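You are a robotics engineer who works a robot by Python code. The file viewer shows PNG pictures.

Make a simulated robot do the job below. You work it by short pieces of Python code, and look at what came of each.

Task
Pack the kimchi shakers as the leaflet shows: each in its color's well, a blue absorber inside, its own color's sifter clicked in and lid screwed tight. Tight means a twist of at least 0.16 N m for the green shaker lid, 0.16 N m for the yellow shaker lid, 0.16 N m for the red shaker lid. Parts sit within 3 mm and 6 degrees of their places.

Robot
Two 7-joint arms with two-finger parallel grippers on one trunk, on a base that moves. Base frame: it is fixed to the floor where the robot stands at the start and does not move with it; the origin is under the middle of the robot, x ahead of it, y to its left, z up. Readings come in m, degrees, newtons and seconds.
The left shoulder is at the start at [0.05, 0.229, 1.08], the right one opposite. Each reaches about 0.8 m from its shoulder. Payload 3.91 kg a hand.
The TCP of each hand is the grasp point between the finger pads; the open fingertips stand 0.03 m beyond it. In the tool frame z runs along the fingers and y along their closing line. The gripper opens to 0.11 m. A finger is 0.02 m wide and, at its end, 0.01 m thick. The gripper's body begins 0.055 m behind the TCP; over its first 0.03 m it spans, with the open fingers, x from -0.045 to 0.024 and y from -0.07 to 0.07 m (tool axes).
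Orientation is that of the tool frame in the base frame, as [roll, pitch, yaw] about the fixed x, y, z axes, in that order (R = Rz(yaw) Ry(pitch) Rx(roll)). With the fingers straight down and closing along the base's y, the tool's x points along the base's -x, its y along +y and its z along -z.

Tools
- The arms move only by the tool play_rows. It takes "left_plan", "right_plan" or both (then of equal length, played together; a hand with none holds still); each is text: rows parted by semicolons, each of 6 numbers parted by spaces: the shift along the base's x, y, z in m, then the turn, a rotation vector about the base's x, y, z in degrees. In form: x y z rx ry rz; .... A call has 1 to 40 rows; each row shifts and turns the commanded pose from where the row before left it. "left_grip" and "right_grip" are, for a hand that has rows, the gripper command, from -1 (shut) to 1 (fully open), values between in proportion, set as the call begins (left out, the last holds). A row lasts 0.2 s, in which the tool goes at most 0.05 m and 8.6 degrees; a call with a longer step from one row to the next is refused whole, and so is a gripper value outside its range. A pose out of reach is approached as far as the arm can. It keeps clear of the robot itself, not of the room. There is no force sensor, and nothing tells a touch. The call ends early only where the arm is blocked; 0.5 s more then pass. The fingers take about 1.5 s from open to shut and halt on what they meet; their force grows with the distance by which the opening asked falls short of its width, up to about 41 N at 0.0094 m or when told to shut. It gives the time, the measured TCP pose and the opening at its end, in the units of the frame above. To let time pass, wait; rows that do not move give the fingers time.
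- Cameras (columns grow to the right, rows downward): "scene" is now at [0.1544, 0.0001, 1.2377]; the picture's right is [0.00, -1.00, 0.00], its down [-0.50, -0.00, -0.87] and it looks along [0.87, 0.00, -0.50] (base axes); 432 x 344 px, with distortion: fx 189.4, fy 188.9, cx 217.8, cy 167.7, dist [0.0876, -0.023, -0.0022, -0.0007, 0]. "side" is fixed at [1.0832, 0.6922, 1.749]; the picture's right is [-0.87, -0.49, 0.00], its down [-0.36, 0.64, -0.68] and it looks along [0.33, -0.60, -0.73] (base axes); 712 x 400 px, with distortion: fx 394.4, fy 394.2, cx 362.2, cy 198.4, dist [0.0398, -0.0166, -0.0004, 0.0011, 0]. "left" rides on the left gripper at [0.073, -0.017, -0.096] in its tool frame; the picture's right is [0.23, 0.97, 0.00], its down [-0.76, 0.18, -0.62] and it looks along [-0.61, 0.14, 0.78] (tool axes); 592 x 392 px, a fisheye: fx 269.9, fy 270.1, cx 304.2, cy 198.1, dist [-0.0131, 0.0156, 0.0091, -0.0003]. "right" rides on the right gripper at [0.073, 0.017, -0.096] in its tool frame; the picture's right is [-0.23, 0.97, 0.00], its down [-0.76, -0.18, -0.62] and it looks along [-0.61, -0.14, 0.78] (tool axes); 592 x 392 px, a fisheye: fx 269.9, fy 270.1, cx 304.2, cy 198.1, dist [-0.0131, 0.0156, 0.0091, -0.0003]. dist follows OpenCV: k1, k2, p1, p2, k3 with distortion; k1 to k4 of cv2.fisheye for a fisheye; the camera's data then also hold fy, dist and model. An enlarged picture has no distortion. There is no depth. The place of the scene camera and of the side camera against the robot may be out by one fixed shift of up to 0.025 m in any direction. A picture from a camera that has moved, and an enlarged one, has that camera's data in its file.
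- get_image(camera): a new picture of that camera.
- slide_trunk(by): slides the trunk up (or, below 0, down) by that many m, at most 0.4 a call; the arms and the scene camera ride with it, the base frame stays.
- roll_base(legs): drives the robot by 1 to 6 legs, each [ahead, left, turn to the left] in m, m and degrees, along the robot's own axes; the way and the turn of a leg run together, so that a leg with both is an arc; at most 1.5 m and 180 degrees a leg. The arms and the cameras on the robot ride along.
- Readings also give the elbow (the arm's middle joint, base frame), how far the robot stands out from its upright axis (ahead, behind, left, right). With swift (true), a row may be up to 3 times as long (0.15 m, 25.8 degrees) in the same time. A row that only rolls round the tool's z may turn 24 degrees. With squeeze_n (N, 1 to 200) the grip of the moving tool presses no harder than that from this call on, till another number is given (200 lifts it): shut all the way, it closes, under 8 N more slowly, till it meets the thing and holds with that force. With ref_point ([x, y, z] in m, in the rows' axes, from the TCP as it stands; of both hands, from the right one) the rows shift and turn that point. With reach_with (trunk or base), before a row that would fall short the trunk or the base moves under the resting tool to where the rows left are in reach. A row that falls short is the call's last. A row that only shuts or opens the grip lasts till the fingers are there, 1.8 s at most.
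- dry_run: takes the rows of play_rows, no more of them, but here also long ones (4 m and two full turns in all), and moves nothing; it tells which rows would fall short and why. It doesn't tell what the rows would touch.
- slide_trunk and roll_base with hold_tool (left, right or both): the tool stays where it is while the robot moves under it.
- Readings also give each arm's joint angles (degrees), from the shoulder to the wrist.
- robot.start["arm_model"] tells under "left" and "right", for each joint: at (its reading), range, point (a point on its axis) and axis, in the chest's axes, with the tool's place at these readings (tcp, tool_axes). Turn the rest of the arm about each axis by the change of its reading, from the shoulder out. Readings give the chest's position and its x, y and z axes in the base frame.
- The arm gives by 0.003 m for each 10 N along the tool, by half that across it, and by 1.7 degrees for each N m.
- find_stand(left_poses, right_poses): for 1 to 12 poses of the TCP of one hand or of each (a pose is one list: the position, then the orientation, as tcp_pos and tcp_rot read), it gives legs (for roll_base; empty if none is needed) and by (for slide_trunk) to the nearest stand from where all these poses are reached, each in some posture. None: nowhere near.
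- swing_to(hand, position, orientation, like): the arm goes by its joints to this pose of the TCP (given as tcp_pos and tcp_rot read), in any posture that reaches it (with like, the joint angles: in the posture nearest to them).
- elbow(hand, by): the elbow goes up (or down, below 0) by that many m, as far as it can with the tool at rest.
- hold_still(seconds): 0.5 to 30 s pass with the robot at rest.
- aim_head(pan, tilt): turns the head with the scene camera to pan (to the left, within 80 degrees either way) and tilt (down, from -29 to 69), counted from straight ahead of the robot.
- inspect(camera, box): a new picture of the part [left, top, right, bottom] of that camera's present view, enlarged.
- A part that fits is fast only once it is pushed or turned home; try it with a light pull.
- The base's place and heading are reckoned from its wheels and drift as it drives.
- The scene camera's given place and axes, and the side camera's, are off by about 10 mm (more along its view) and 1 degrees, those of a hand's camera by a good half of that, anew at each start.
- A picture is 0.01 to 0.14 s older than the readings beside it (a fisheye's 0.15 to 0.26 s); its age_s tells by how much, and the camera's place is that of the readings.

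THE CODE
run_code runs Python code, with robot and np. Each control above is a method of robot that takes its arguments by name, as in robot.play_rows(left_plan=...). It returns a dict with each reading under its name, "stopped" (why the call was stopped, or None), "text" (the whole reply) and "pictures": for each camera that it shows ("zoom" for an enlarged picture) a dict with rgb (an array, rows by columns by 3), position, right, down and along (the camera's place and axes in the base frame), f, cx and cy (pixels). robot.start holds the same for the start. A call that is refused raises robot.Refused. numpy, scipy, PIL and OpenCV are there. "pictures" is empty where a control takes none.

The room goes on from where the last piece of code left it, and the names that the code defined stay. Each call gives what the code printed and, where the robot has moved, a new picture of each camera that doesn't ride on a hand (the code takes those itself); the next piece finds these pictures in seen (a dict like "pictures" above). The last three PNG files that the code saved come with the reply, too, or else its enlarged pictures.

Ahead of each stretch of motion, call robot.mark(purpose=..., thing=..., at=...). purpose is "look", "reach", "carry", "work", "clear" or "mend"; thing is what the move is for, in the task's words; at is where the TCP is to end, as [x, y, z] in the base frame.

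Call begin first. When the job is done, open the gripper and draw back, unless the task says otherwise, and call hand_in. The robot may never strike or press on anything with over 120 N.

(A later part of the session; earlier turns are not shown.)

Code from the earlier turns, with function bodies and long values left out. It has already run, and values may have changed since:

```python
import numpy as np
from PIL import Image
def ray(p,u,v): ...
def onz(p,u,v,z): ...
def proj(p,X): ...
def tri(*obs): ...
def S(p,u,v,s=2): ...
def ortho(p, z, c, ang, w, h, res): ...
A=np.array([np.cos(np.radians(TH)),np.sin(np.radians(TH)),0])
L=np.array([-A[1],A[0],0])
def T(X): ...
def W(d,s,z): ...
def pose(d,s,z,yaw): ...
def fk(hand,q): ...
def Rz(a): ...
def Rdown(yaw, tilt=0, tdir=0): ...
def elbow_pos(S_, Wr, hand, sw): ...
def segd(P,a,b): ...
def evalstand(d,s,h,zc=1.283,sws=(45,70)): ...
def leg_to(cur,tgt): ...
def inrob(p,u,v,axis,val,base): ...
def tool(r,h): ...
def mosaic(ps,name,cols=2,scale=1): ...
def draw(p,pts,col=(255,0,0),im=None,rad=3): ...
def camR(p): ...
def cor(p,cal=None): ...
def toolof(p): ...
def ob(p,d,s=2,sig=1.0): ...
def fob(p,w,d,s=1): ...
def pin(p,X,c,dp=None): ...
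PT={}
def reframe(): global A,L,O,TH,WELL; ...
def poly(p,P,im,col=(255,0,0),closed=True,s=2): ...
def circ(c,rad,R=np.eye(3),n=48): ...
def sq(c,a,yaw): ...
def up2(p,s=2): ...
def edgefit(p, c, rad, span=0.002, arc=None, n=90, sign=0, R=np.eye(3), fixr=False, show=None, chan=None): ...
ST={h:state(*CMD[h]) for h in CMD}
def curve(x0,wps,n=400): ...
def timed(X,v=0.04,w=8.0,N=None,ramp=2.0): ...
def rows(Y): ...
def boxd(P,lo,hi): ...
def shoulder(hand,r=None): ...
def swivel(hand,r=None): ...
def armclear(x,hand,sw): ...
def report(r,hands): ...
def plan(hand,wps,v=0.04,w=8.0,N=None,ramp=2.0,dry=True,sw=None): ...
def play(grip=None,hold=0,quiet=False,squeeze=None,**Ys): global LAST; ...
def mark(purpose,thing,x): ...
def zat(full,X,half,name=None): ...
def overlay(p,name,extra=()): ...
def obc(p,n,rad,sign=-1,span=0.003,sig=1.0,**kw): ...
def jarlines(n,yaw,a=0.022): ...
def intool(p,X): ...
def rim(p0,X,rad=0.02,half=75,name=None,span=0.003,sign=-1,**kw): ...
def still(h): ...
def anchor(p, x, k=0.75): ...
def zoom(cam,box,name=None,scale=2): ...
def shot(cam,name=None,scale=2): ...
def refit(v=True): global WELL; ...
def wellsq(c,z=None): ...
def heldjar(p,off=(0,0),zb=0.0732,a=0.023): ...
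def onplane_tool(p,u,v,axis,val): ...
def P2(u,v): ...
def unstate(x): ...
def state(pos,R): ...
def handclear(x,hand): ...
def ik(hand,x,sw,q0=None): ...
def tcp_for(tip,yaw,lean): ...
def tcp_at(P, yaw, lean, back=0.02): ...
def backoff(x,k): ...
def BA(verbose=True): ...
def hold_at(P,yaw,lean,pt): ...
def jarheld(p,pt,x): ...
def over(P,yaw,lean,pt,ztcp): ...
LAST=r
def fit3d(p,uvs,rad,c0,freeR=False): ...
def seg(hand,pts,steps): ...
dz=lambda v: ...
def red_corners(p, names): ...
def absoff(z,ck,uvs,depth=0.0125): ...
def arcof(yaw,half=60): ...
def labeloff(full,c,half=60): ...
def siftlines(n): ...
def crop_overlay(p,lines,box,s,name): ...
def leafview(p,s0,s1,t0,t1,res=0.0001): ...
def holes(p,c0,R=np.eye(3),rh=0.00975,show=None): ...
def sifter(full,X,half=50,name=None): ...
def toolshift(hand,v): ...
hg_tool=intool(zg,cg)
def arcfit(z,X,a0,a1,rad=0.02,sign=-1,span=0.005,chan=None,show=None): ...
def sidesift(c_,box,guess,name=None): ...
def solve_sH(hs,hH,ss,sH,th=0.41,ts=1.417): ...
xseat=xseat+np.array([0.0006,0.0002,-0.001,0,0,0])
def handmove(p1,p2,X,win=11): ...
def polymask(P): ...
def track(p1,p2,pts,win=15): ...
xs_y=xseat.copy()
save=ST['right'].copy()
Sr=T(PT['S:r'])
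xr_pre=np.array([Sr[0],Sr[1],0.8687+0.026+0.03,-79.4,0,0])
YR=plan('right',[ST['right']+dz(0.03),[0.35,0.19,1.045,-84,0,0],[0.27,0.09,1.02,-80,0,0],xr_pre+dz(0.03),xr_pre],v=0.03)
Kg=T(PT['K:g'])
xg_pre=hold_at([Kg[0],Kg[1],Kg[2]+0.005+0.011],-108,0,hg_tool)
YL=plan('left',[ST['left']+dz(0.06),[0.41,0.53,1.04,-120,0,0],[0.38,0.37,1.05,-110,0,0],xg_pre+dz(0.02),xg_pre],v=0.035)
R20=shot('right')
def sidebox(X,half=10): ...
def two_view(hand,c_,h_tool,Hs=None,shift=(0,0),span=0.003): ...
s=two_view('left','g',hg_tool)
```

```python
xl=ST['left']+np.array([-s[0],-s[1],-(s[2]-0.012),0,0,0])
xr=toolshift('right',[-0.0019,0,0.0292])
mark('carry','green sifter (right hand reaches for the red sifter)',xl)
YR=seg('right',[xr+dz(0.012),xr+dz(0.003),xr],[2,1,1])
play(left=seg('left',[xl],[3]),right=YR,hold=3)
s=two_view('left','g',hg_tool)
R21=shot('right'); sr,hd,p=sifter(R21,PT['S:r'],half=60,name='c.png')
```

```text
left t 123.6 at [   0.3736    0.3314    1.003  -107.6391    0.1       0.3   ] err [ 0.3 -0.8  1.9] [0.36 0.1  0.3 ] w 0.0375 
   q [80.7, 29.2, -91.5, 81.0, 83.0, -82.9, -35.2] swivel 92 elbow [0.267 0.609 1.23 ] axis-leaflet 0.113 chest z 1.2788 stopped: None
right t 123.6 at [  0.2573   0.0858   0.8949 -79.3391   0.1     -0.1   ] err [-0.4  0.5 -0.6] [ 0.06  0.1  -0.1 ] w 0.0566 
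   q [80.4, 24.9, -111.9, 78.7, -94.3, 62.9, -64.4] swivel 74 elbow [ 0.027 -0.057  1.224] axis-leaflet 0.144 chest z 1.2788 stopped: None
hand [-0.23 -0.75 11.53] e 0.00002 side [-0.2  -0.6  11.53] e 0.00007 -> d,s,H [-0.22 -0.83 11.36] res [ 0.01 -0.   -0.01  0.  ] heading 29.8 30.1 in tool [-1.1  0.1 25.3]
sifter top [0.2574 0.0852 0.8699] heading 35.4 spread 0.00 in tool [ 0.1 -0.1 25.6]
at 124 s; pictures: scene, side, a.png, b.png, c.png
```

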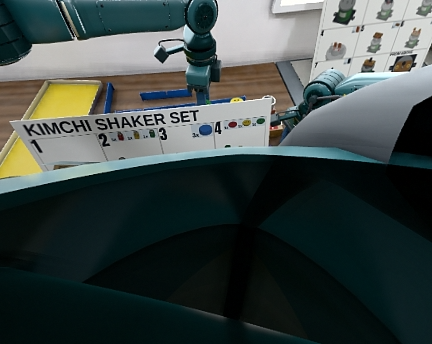

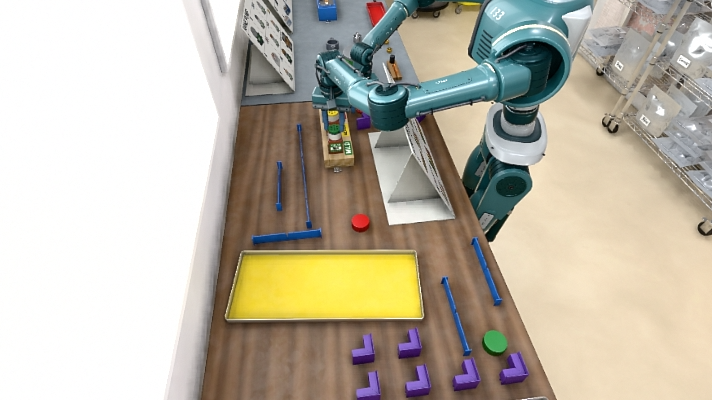

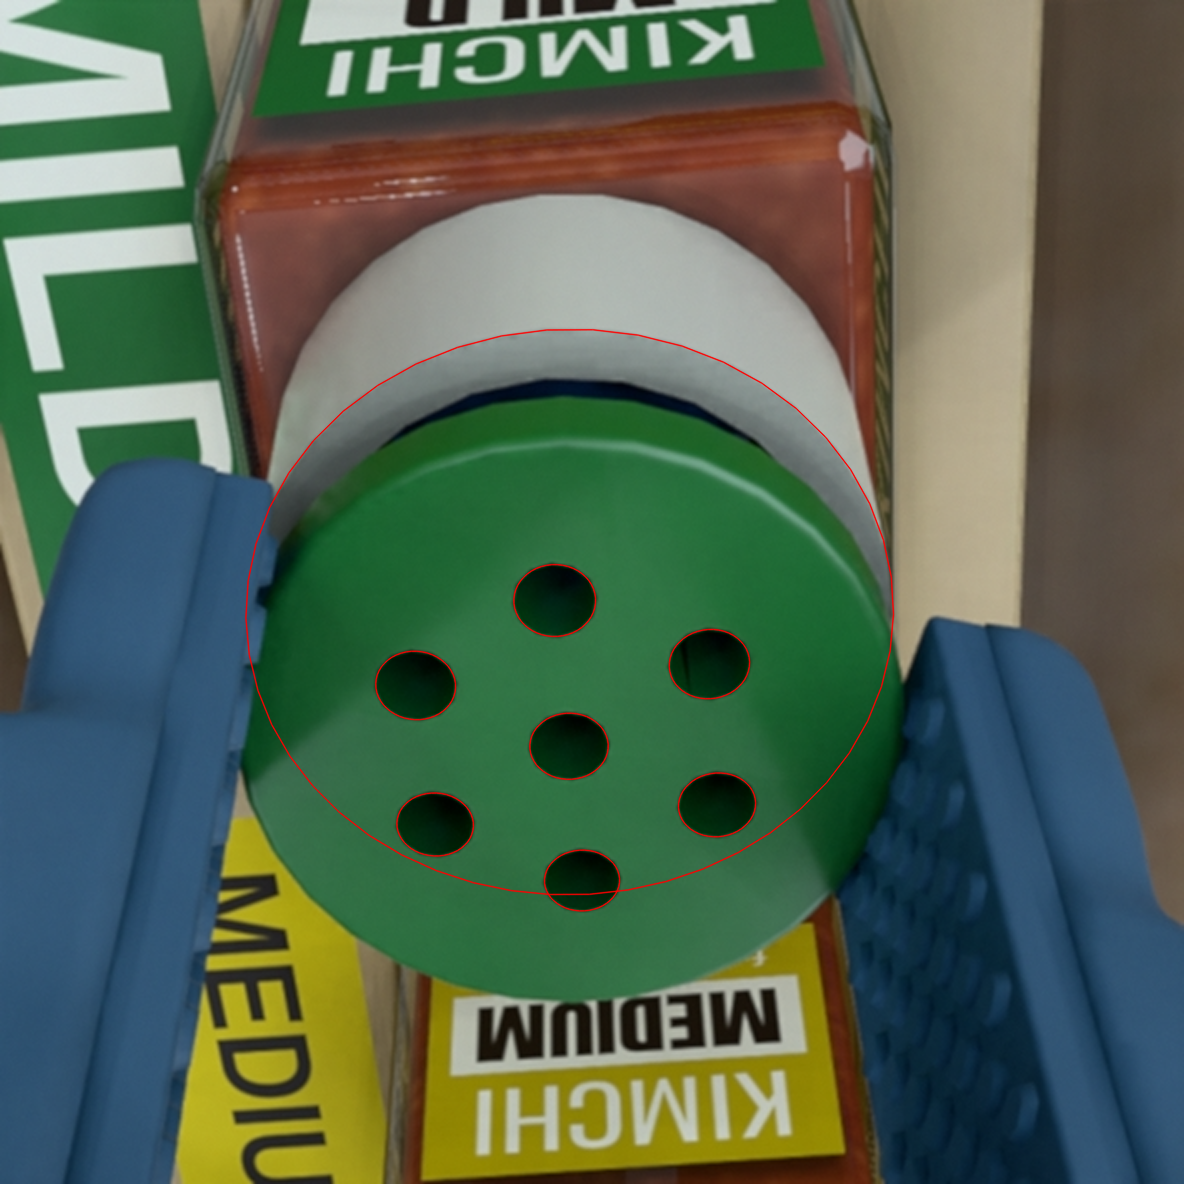

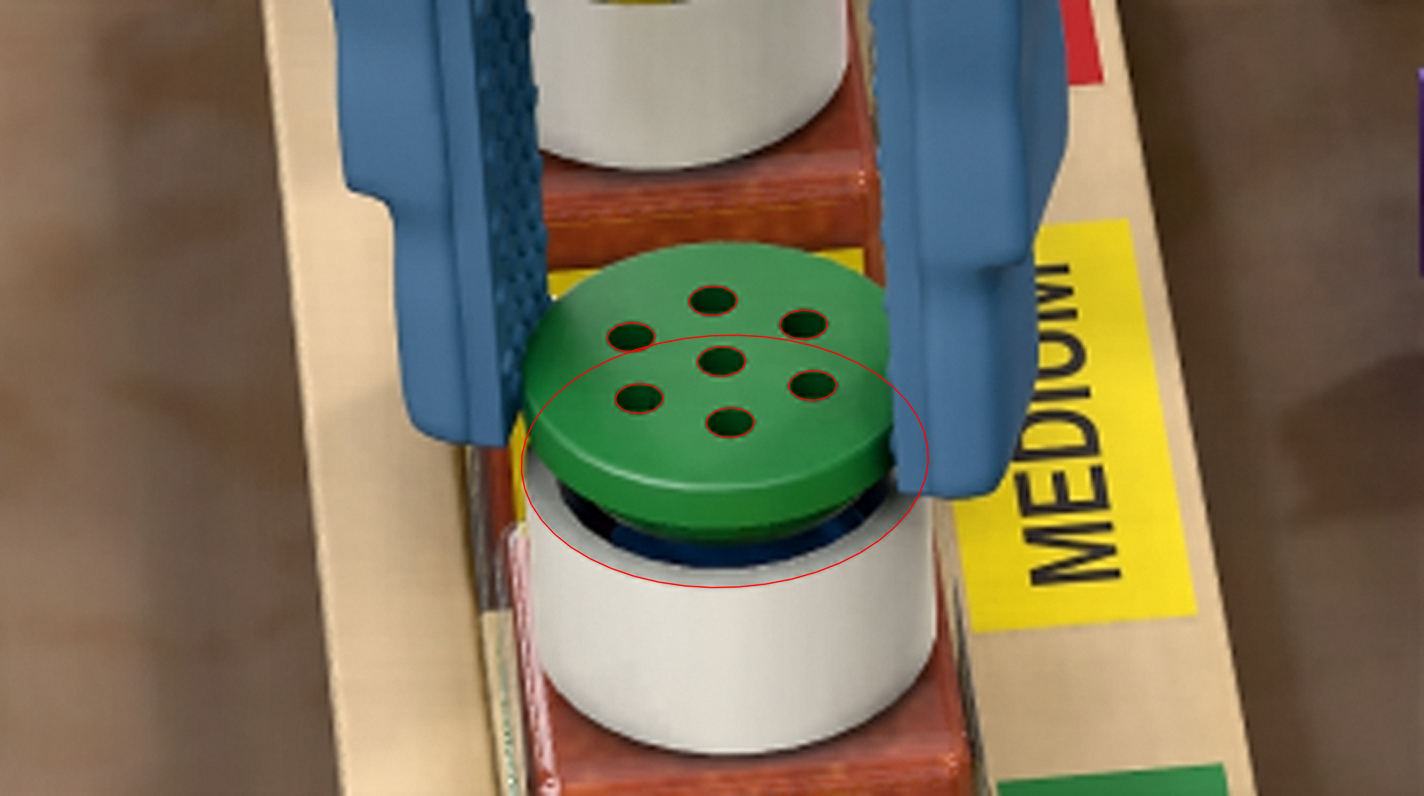

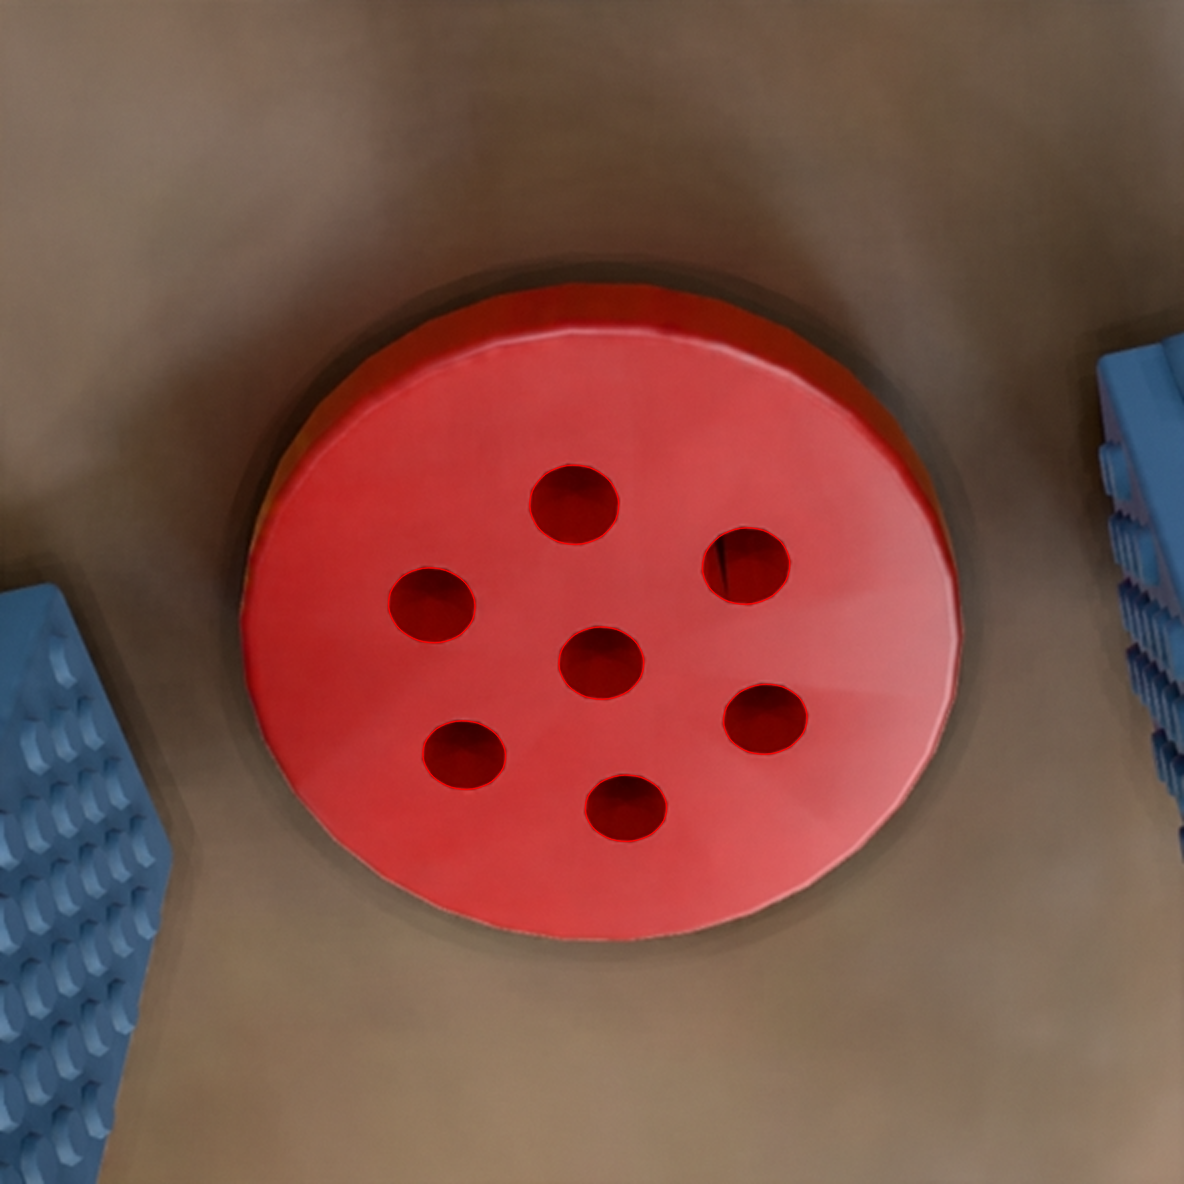

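```python
xr=ST['right']+dz(0.0005); mark('reach','red sifter',xr)
play(right=seg('right',[xr],[1]),grip=0,squeeze=40,hold=2)
R22=shot('right'); sr,hd,p=sifter(R22,PT['S:r'],half=60); hr_tool=intool(p,sr)
x0=ST['left']+np.array([-s[0]*0.8,-s[1]*0.8,0,0,0,0]); xseat=x0+dz(-(s[2]-0.005))
mark('work','green sifter: press home',xseat)
play(left=seg('left',[x0+dz(-0.001),xseat,xseat+dz(-0.0115)],[1,3,4]),grip=0,squeeze=200,hold=2)
L21=shot('left'); z=zat(L21,PT['K:g'],60,'a.png')
cc=jarheld(L21,hg_tool,None); cen,rh,hd,rad=holes(z,cc); o=cor(z)['position']; print('in tool',intool(z,o+(cen-o)*0.00975/rh)*1000)
boxg=sidebox(PT['K:g']+[0,0,0.004]); sidesift('g',boxg,PT['K:g']+[0,0,0.005],'b.png')
```

```text
right t 124.8 at [  0.258    0.0854   0.8979 -79.4391   0.1     -0.1   ] err [0.3 0.2 1.9] [-0.04  0.1  -0.1 ] w 0.0372 
   q [80.5, 25.0, -111.9, 78.9, -94.3, 63.0, -64.3] swivel 74 elbow [ 0.026 -0.057  1.225] axis-leaflet 0.144 chest z 1.2788 stopped: None
sifter top [0.2573 0.0854 0.8691] heading 35.4 spread 0.00 in tool [ 0.2 -0.2 26.7]
left t 126.9 at [   0.3739    0.3319    0.9984 -107.6391    0.2       0.1   ] err [ 0.4 -0.9 15.2] [0.36 0.2  0.1 ] w 0.0376 
   q [79.8, 29.0, -91.4, 80.2, 82.4, -82.3, -35.7] swivel 90 elbow [0.267 0.611 1.23 ] axis-leaflet 0.113 chest z 1.2793 stopped: None
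in tool [-1.0936  0.086  25.3845]
side: rim [0.5  0.07 0.  ] e 0.00009 sifter-rim [-0.67 -0.92  5.  ] hd 30.0
at 127 s; pictures: scene, side, a.png, b.png
```

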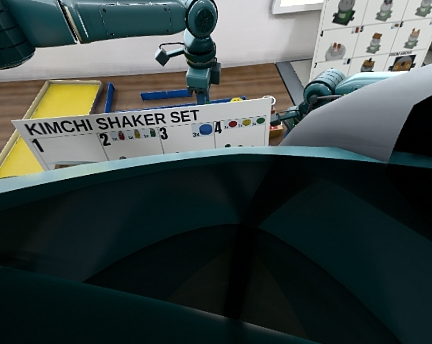

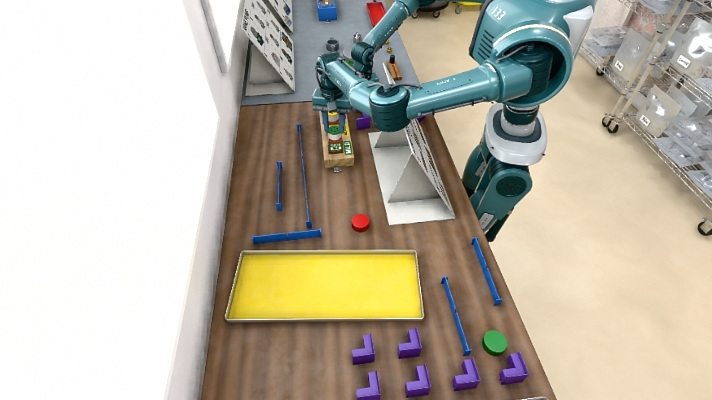

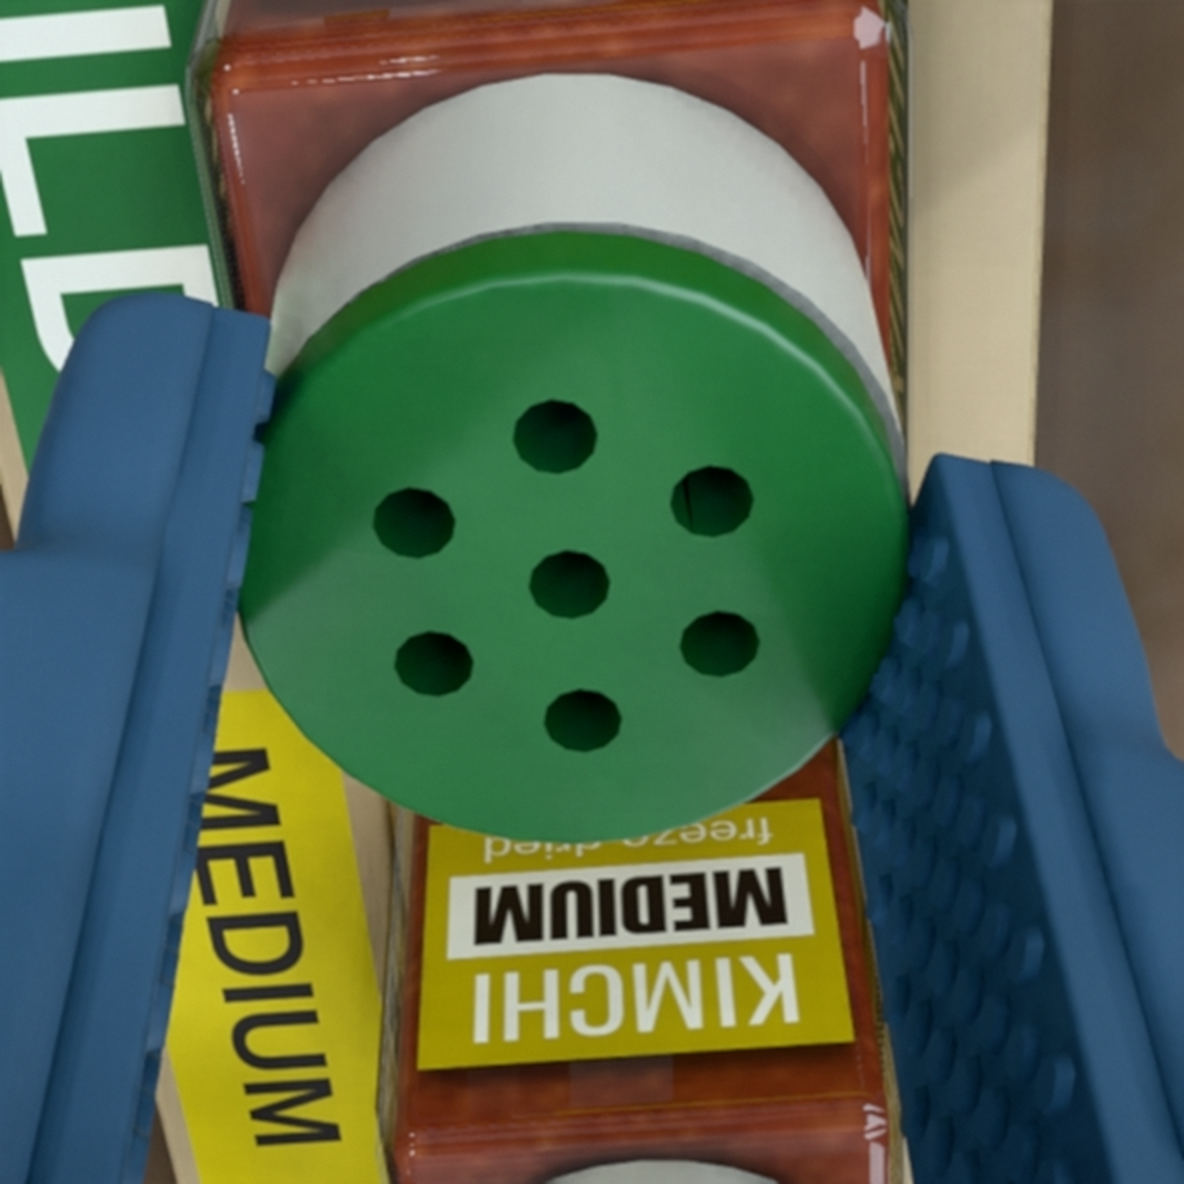

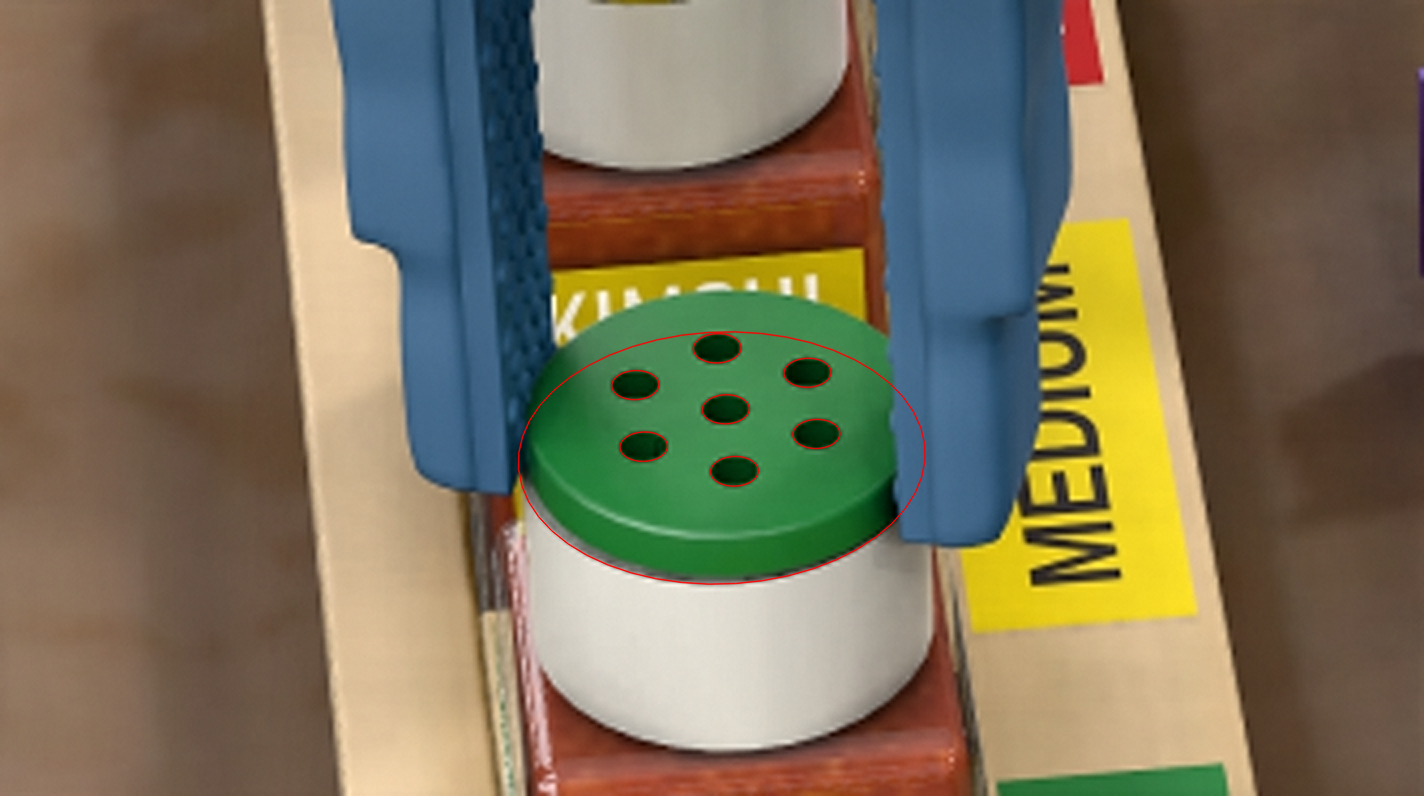

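```python
mark('work','green sifter: light pull',xseat+dz(0.0025))
play(left=seg('left',[xseat+dz(0.0025)],[4]),hold=3)
L22=shot('left'); z=zat(L22,PT['K:g'],60,'a.png')
sidesift('g',boxg,PT['K:g']+[0,0,0.007],'b.png')
print('jar label relative to hand',np.round(track(L21,L22,[(300,98),(285,103),(315,95)])-np.array([(300,98),(285,103),(315,95)]),2).tolist())
```

```text
left t 128.4 at [   0.3755    0.331     0.9997 -107.6391    0.1       0.3   ] err [ 2.  -1.8  2.5] [0.36 0.1  0.3 ] w 0.0376 
   q [80.0, 29.1, -91.1, 80.6, 82.5, -82.8, -35.5] swivel 90 elbow [0.268 0.607 1.231] axis-leaflet 0.114 chest z 1.2781 stopped: None
side: rim [0.49 0.23 0.  ] e 0.00007 sifter-rim [ 0.32 -0.39  7.  ] hd 30.0
jar label relative to hand [[-0.92, -0.13], [-0.98, -0.39], [-0.87, -0.39]]
at 128 s; pictures: scene, side, a.png, b.png
```

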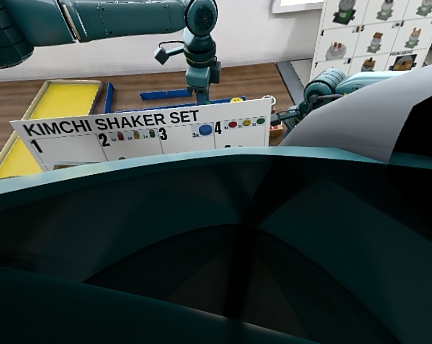

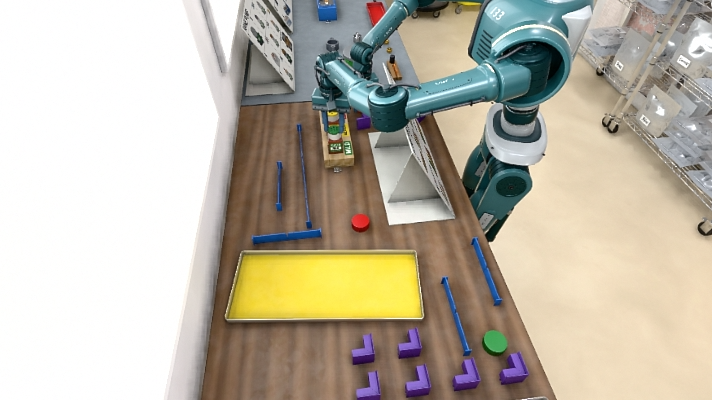

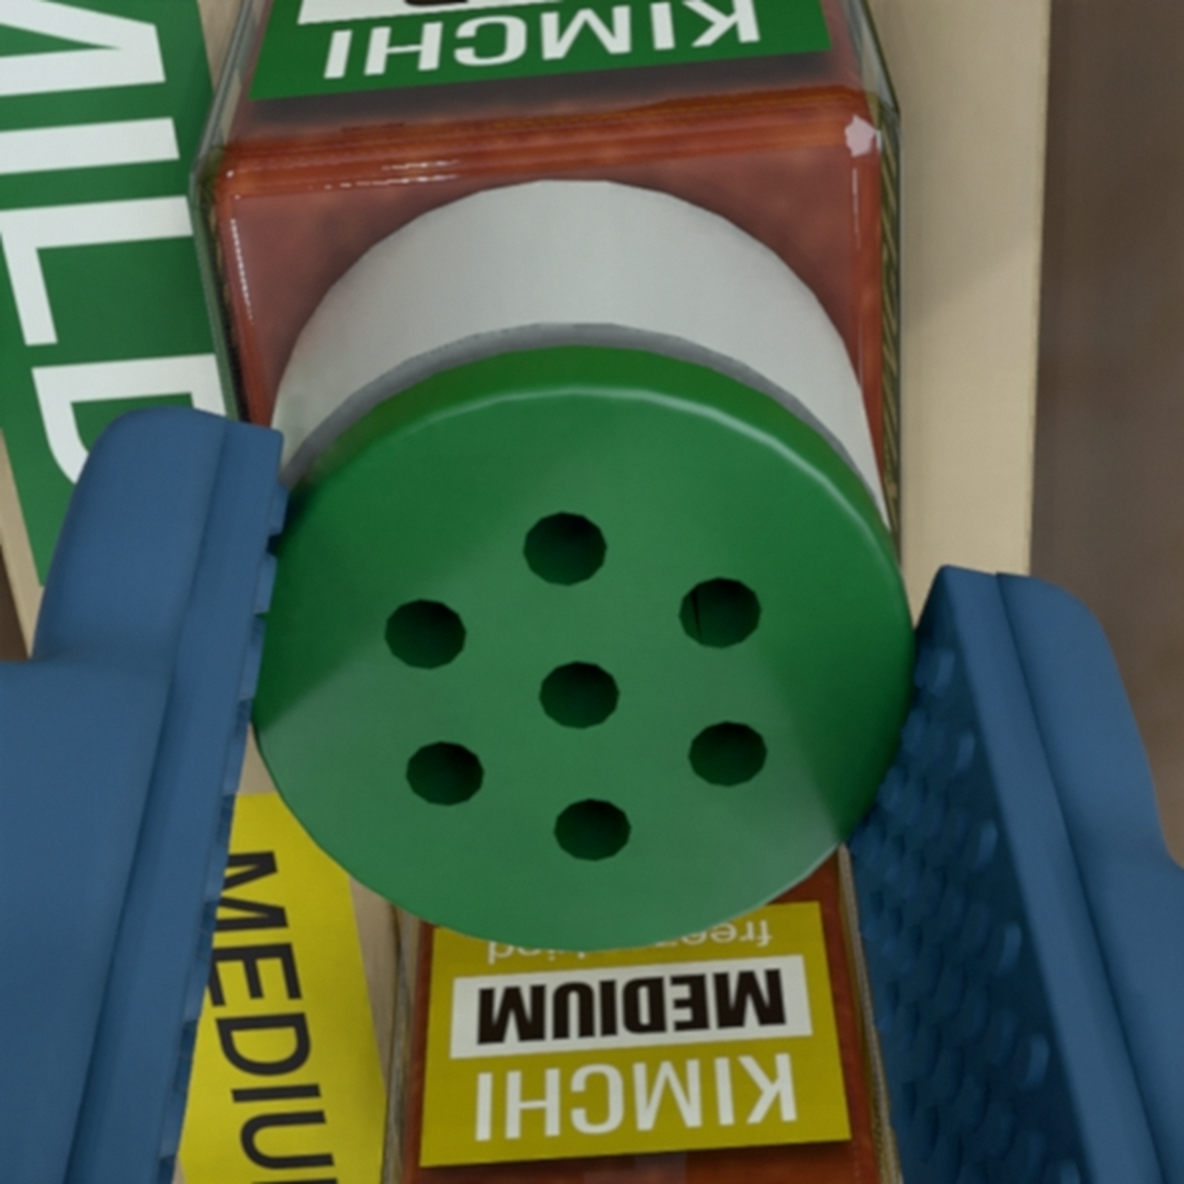

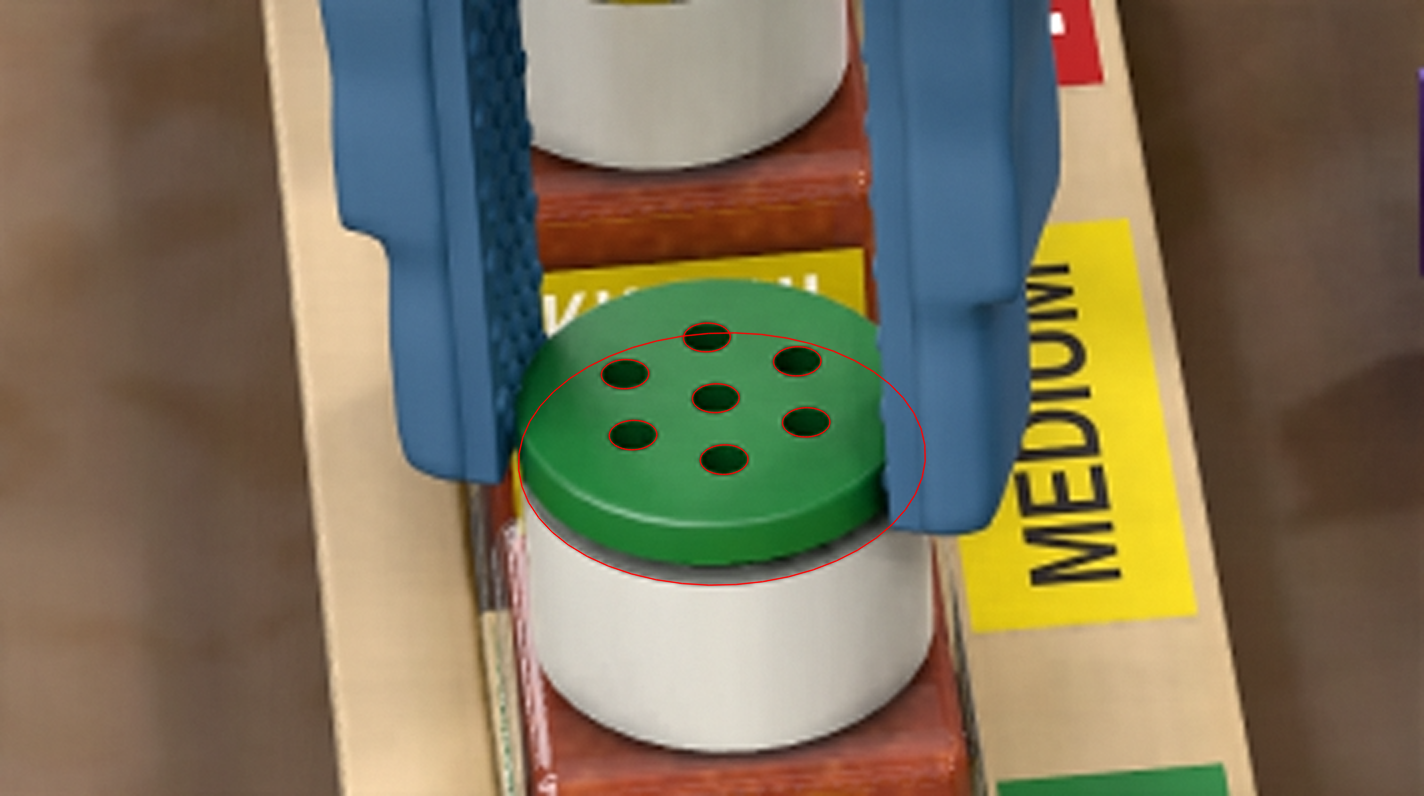

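```python
s=two_view('left','g',hg_tool,span=0.002)
zoom('side',[boxg[0]+4,boxg[1]+5,boxg[2]-4,boxg[3]-5],'c.png')
```

```text
hand [0.46 0.14 7.48] e 0.00004 side [0.35 0.23 7.48] e 0.00007 -> d,s,H [0.4  0.1  7.37] res [-0.05  0.    0.05 -0.  ] heading 29.8 30.0 in tool [-1.1  0.1 25.4]
at 128 s; pictures: a.png, b.png, c.png
```

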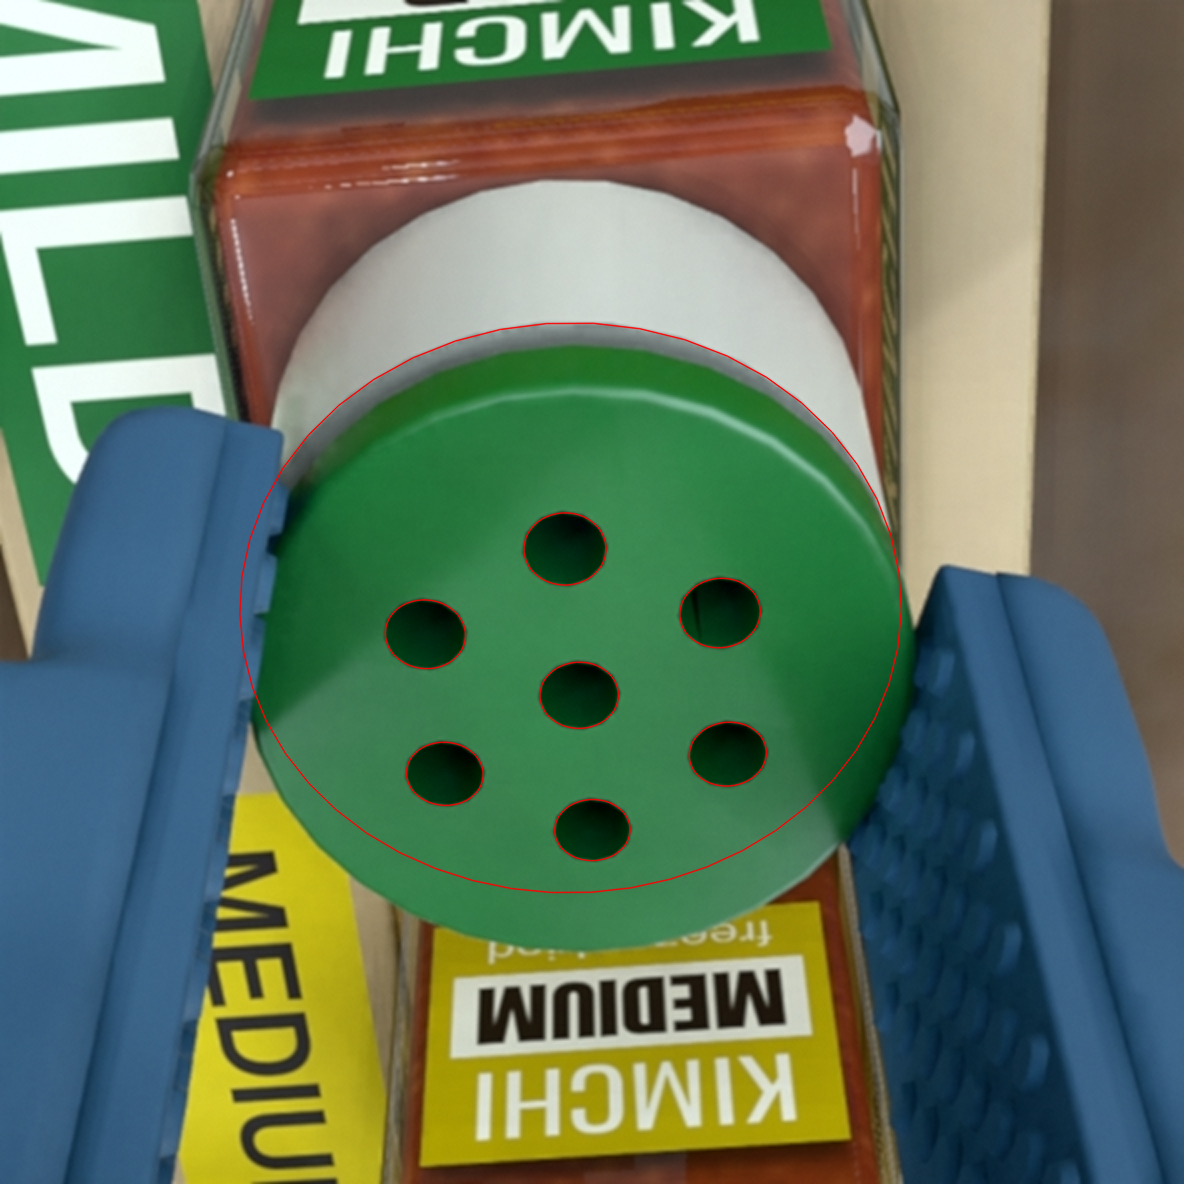

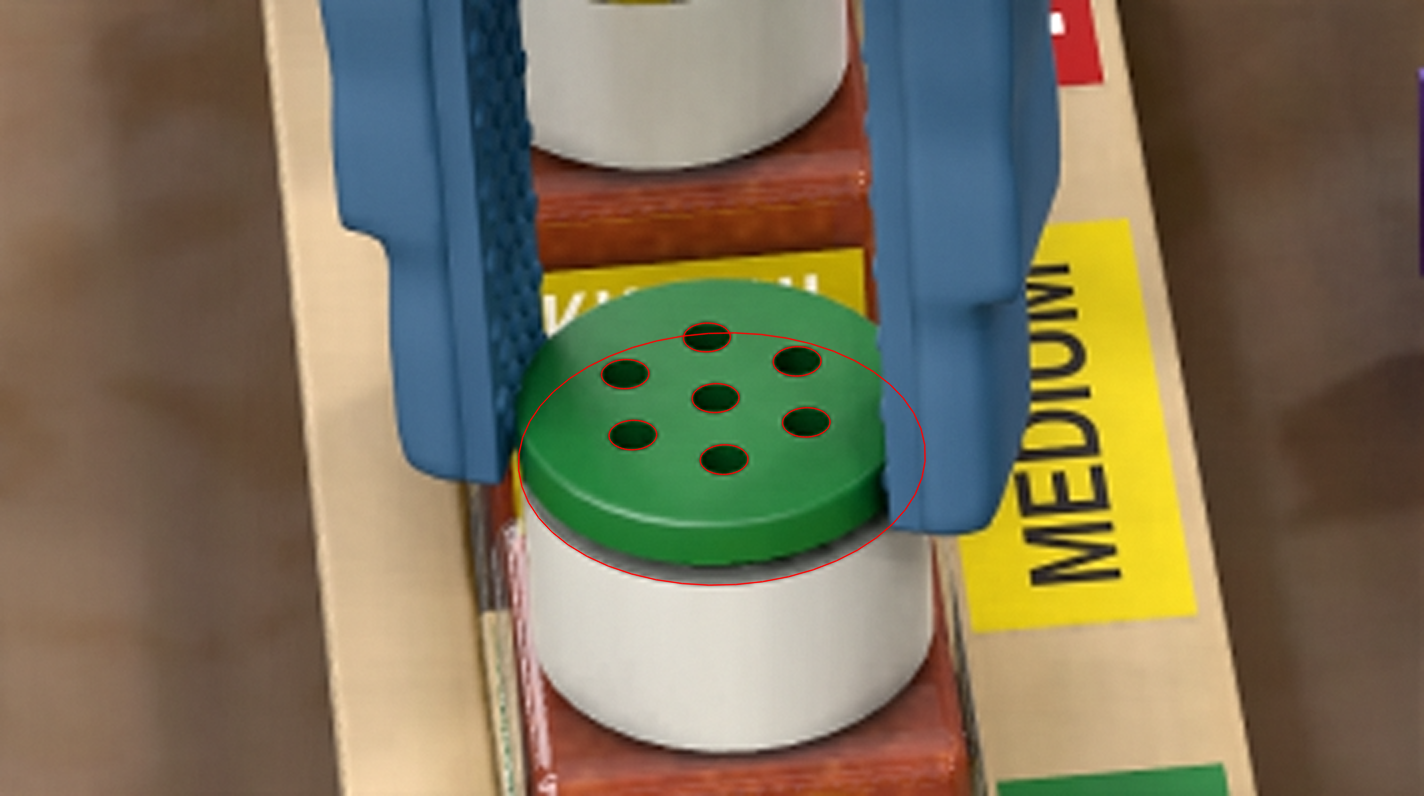

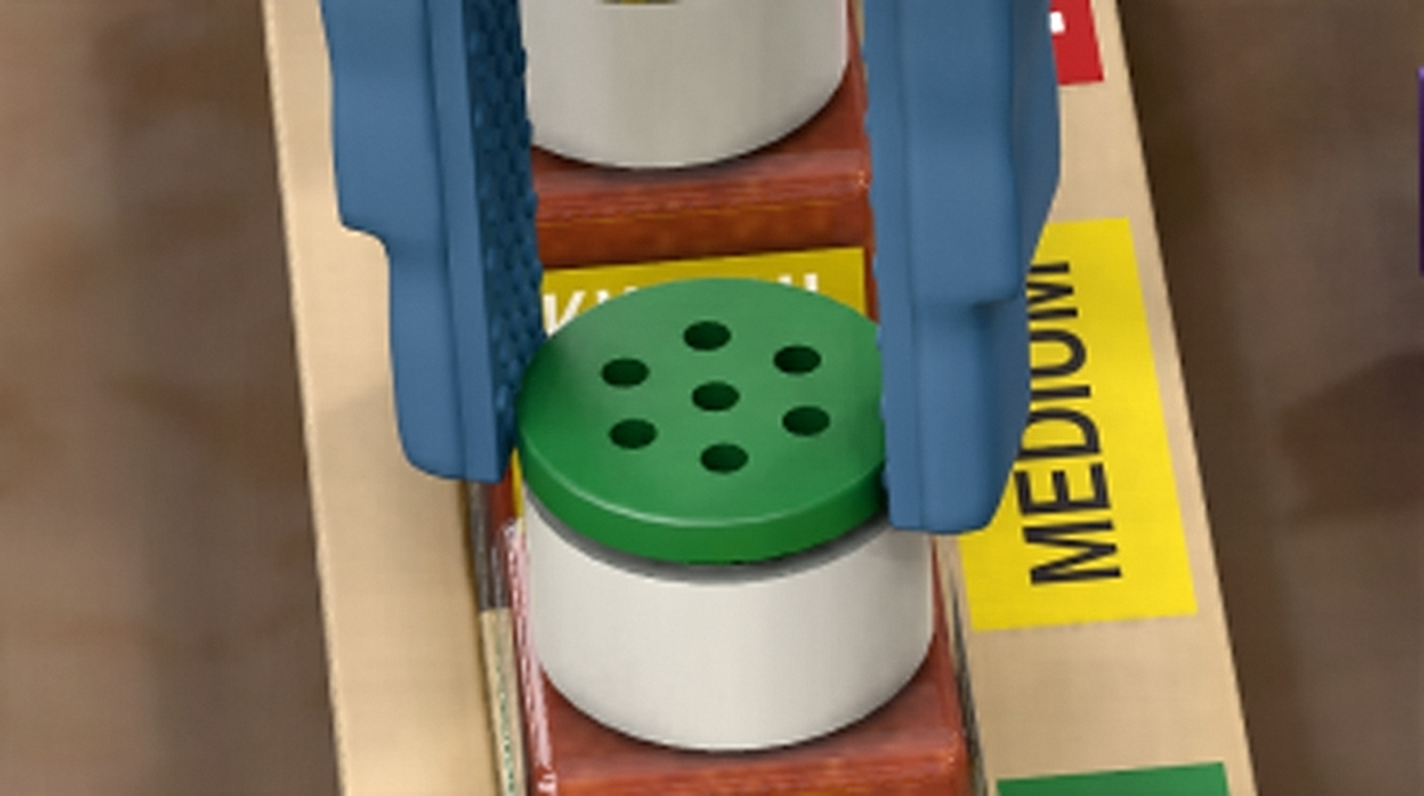

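```python
mark('mend','green sifter: grip it higher',ST['left'])
play(left=still('left'),grip=0.045,hold=1)
L23=shot('left'); sg,hd,p=sifter(L23,PT['K:g']+[0,0,0.005],half=60,name='a.png')
sidesift('g',boxg,PT['K:g']+[0,0,0.005],'b.png')
```

```text
left t 129.2 at [   0.3755    0.3309    0.9999 -107.6391    0.1       0.3   ] err [ 1.9 -1.9  2.7] [0.36 0.1  0.3 ] w 0.0448 
   q [80.0, 29.1, -91.1, 80.6, 82.5, -82.9, -35.5] swivel 90 elbow [0.268 0.607 1.231] axis-leaflet 0.114 chest z 1.2781 stopped: None
sifter top [0.3734 0.3316 0.9712] heading 29.8 spread 0.01 in tool [-1.  -0.2 26.4]
side: rim [0.45 0.29 0.  ] e 0.00006 sifter-rim [-0.01 -1.73  5.  ] hd 30.3
at 129 s; pictures: scene, side, a.png, b.png
```

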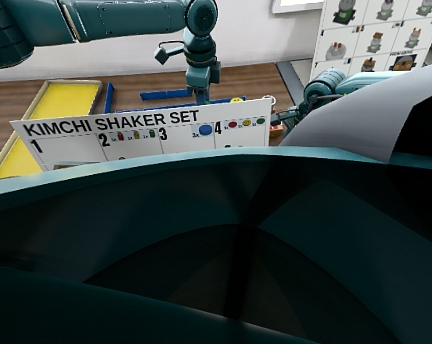

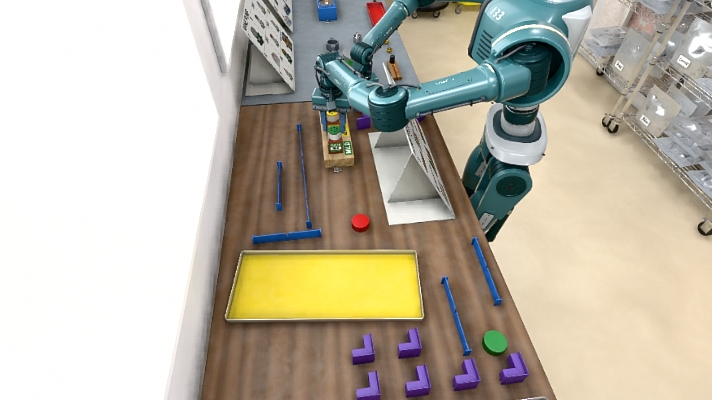

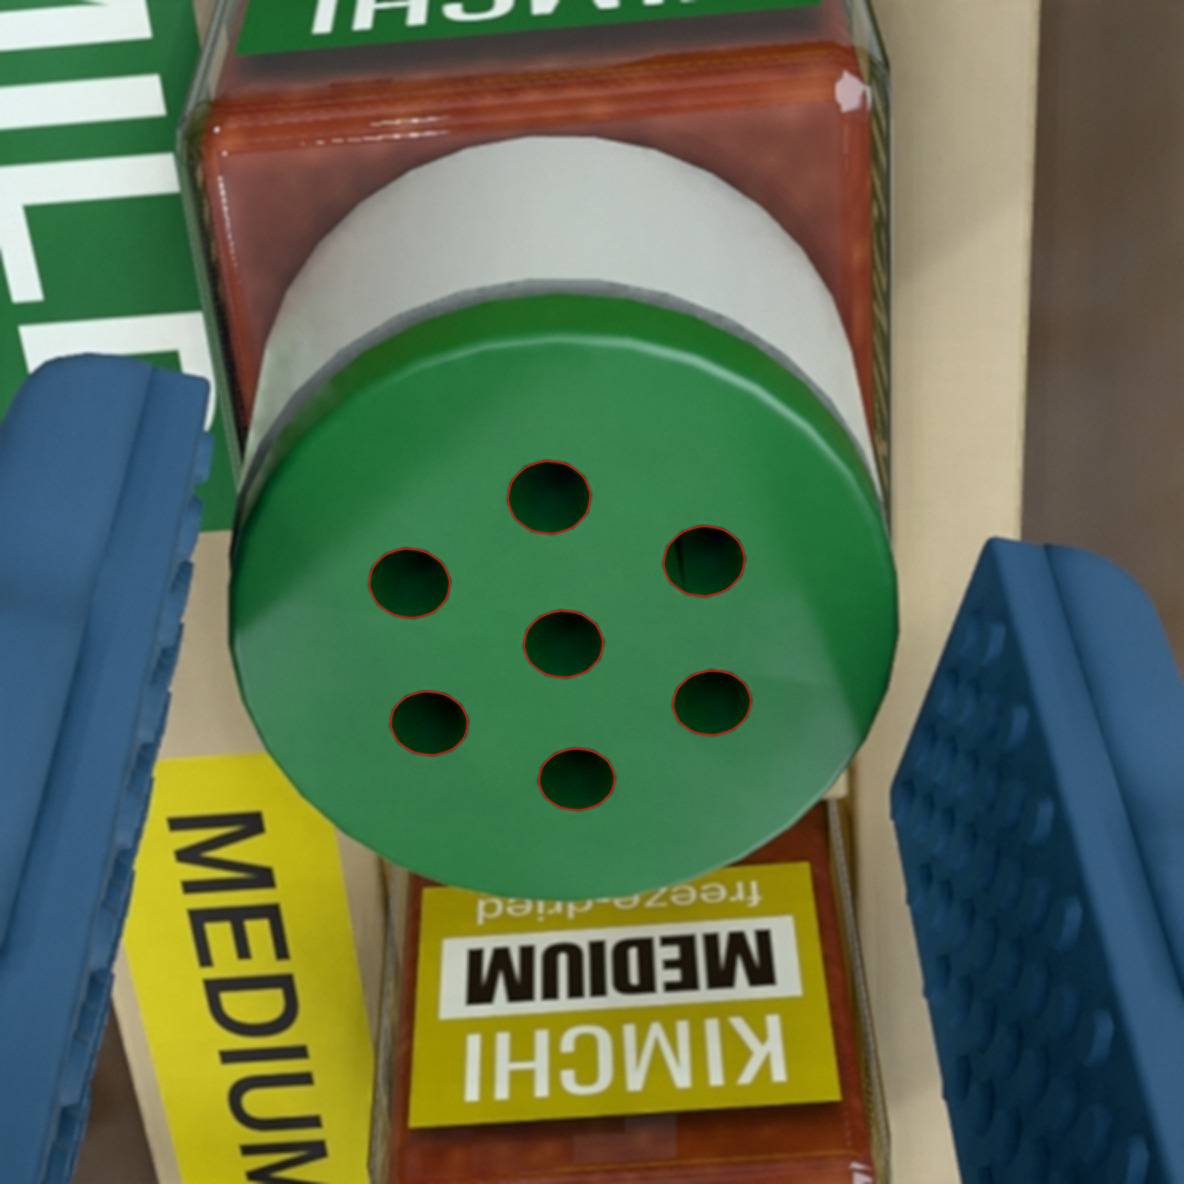

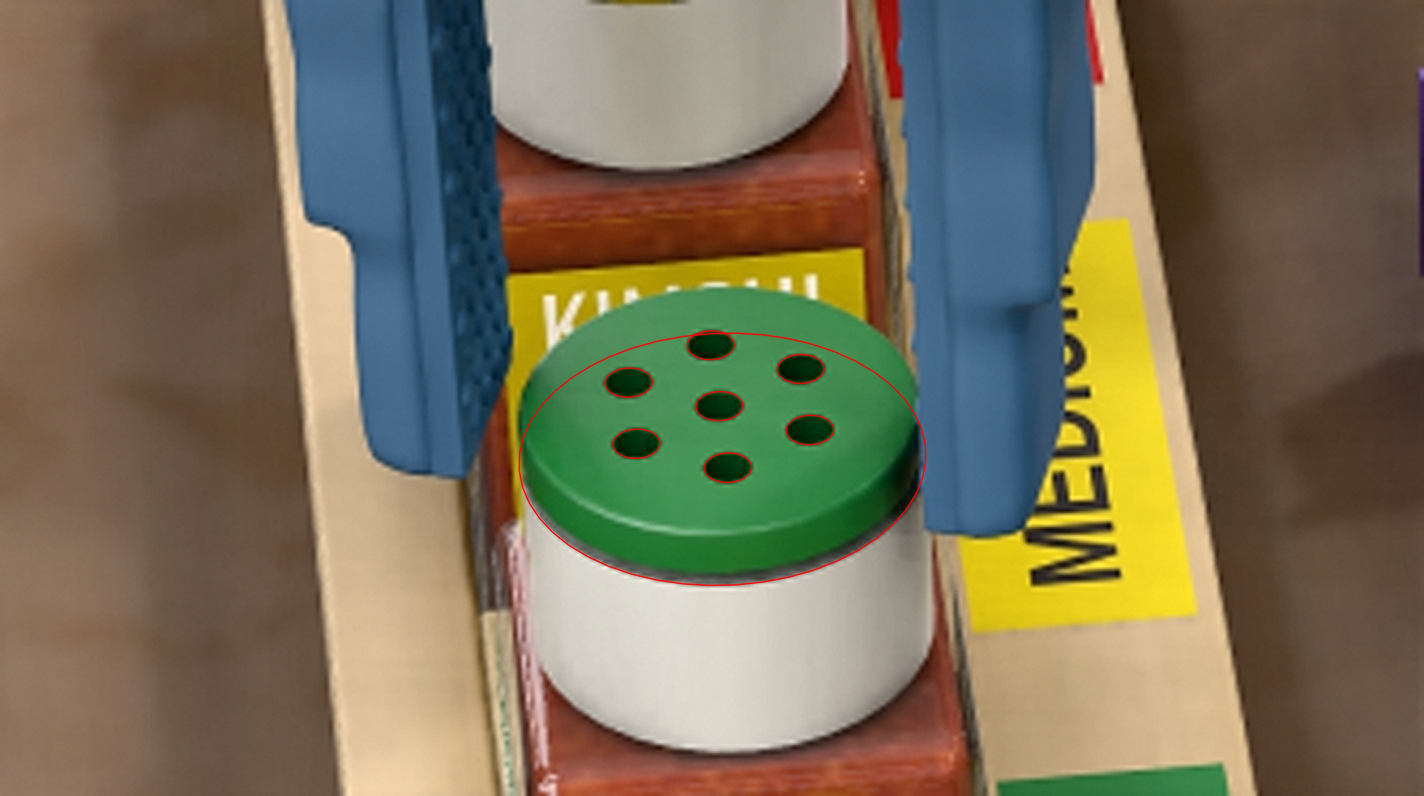

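```python
x=toolshift('left',[-0.0005,-0.0004,-0.001])
play(left=seg('left',[x],[1]),hold=1,quiet=True)
play(left=still('left'),grip=0,squeeze=41,hold=1)
L23=shot('left'); sg,hd,p=sifter(L23,PT['K:g']+[0,0,0.006],half=60,name='a.png'); hg_tool=intool(p,sg)
sidesift('g',boxg,PT['K:g']+[0,0,0.006],'b.png')
```

```text
left t 130.5 at [   0.3743    0.3317    1.0004 -107.6391    0.1       0.3   ] err [ 1.3 -0.8  2.2] [0.36 0.1  0.3 ] w 0.0374 
   q [80.1, 29.3, -91.1, 81.0, 82.5, -83.0, -35.2] swivel 90 elbow [0.266 0.612 1.231] axis-leaflet 0.114 chest z 1.2781 stopped: None
sifter top [0.3732 0.3316 0.971 ] heading 29.7 spread 0.01 in tool [-0.8  0.1 27.4]
side: rim [0.41 0.29 0.  ] e 0.00005 sifter-rim [-0.44 -0.37  6.  ] hd 30.1
at 131 s; pictures: scene, side, a.png, b.png
```

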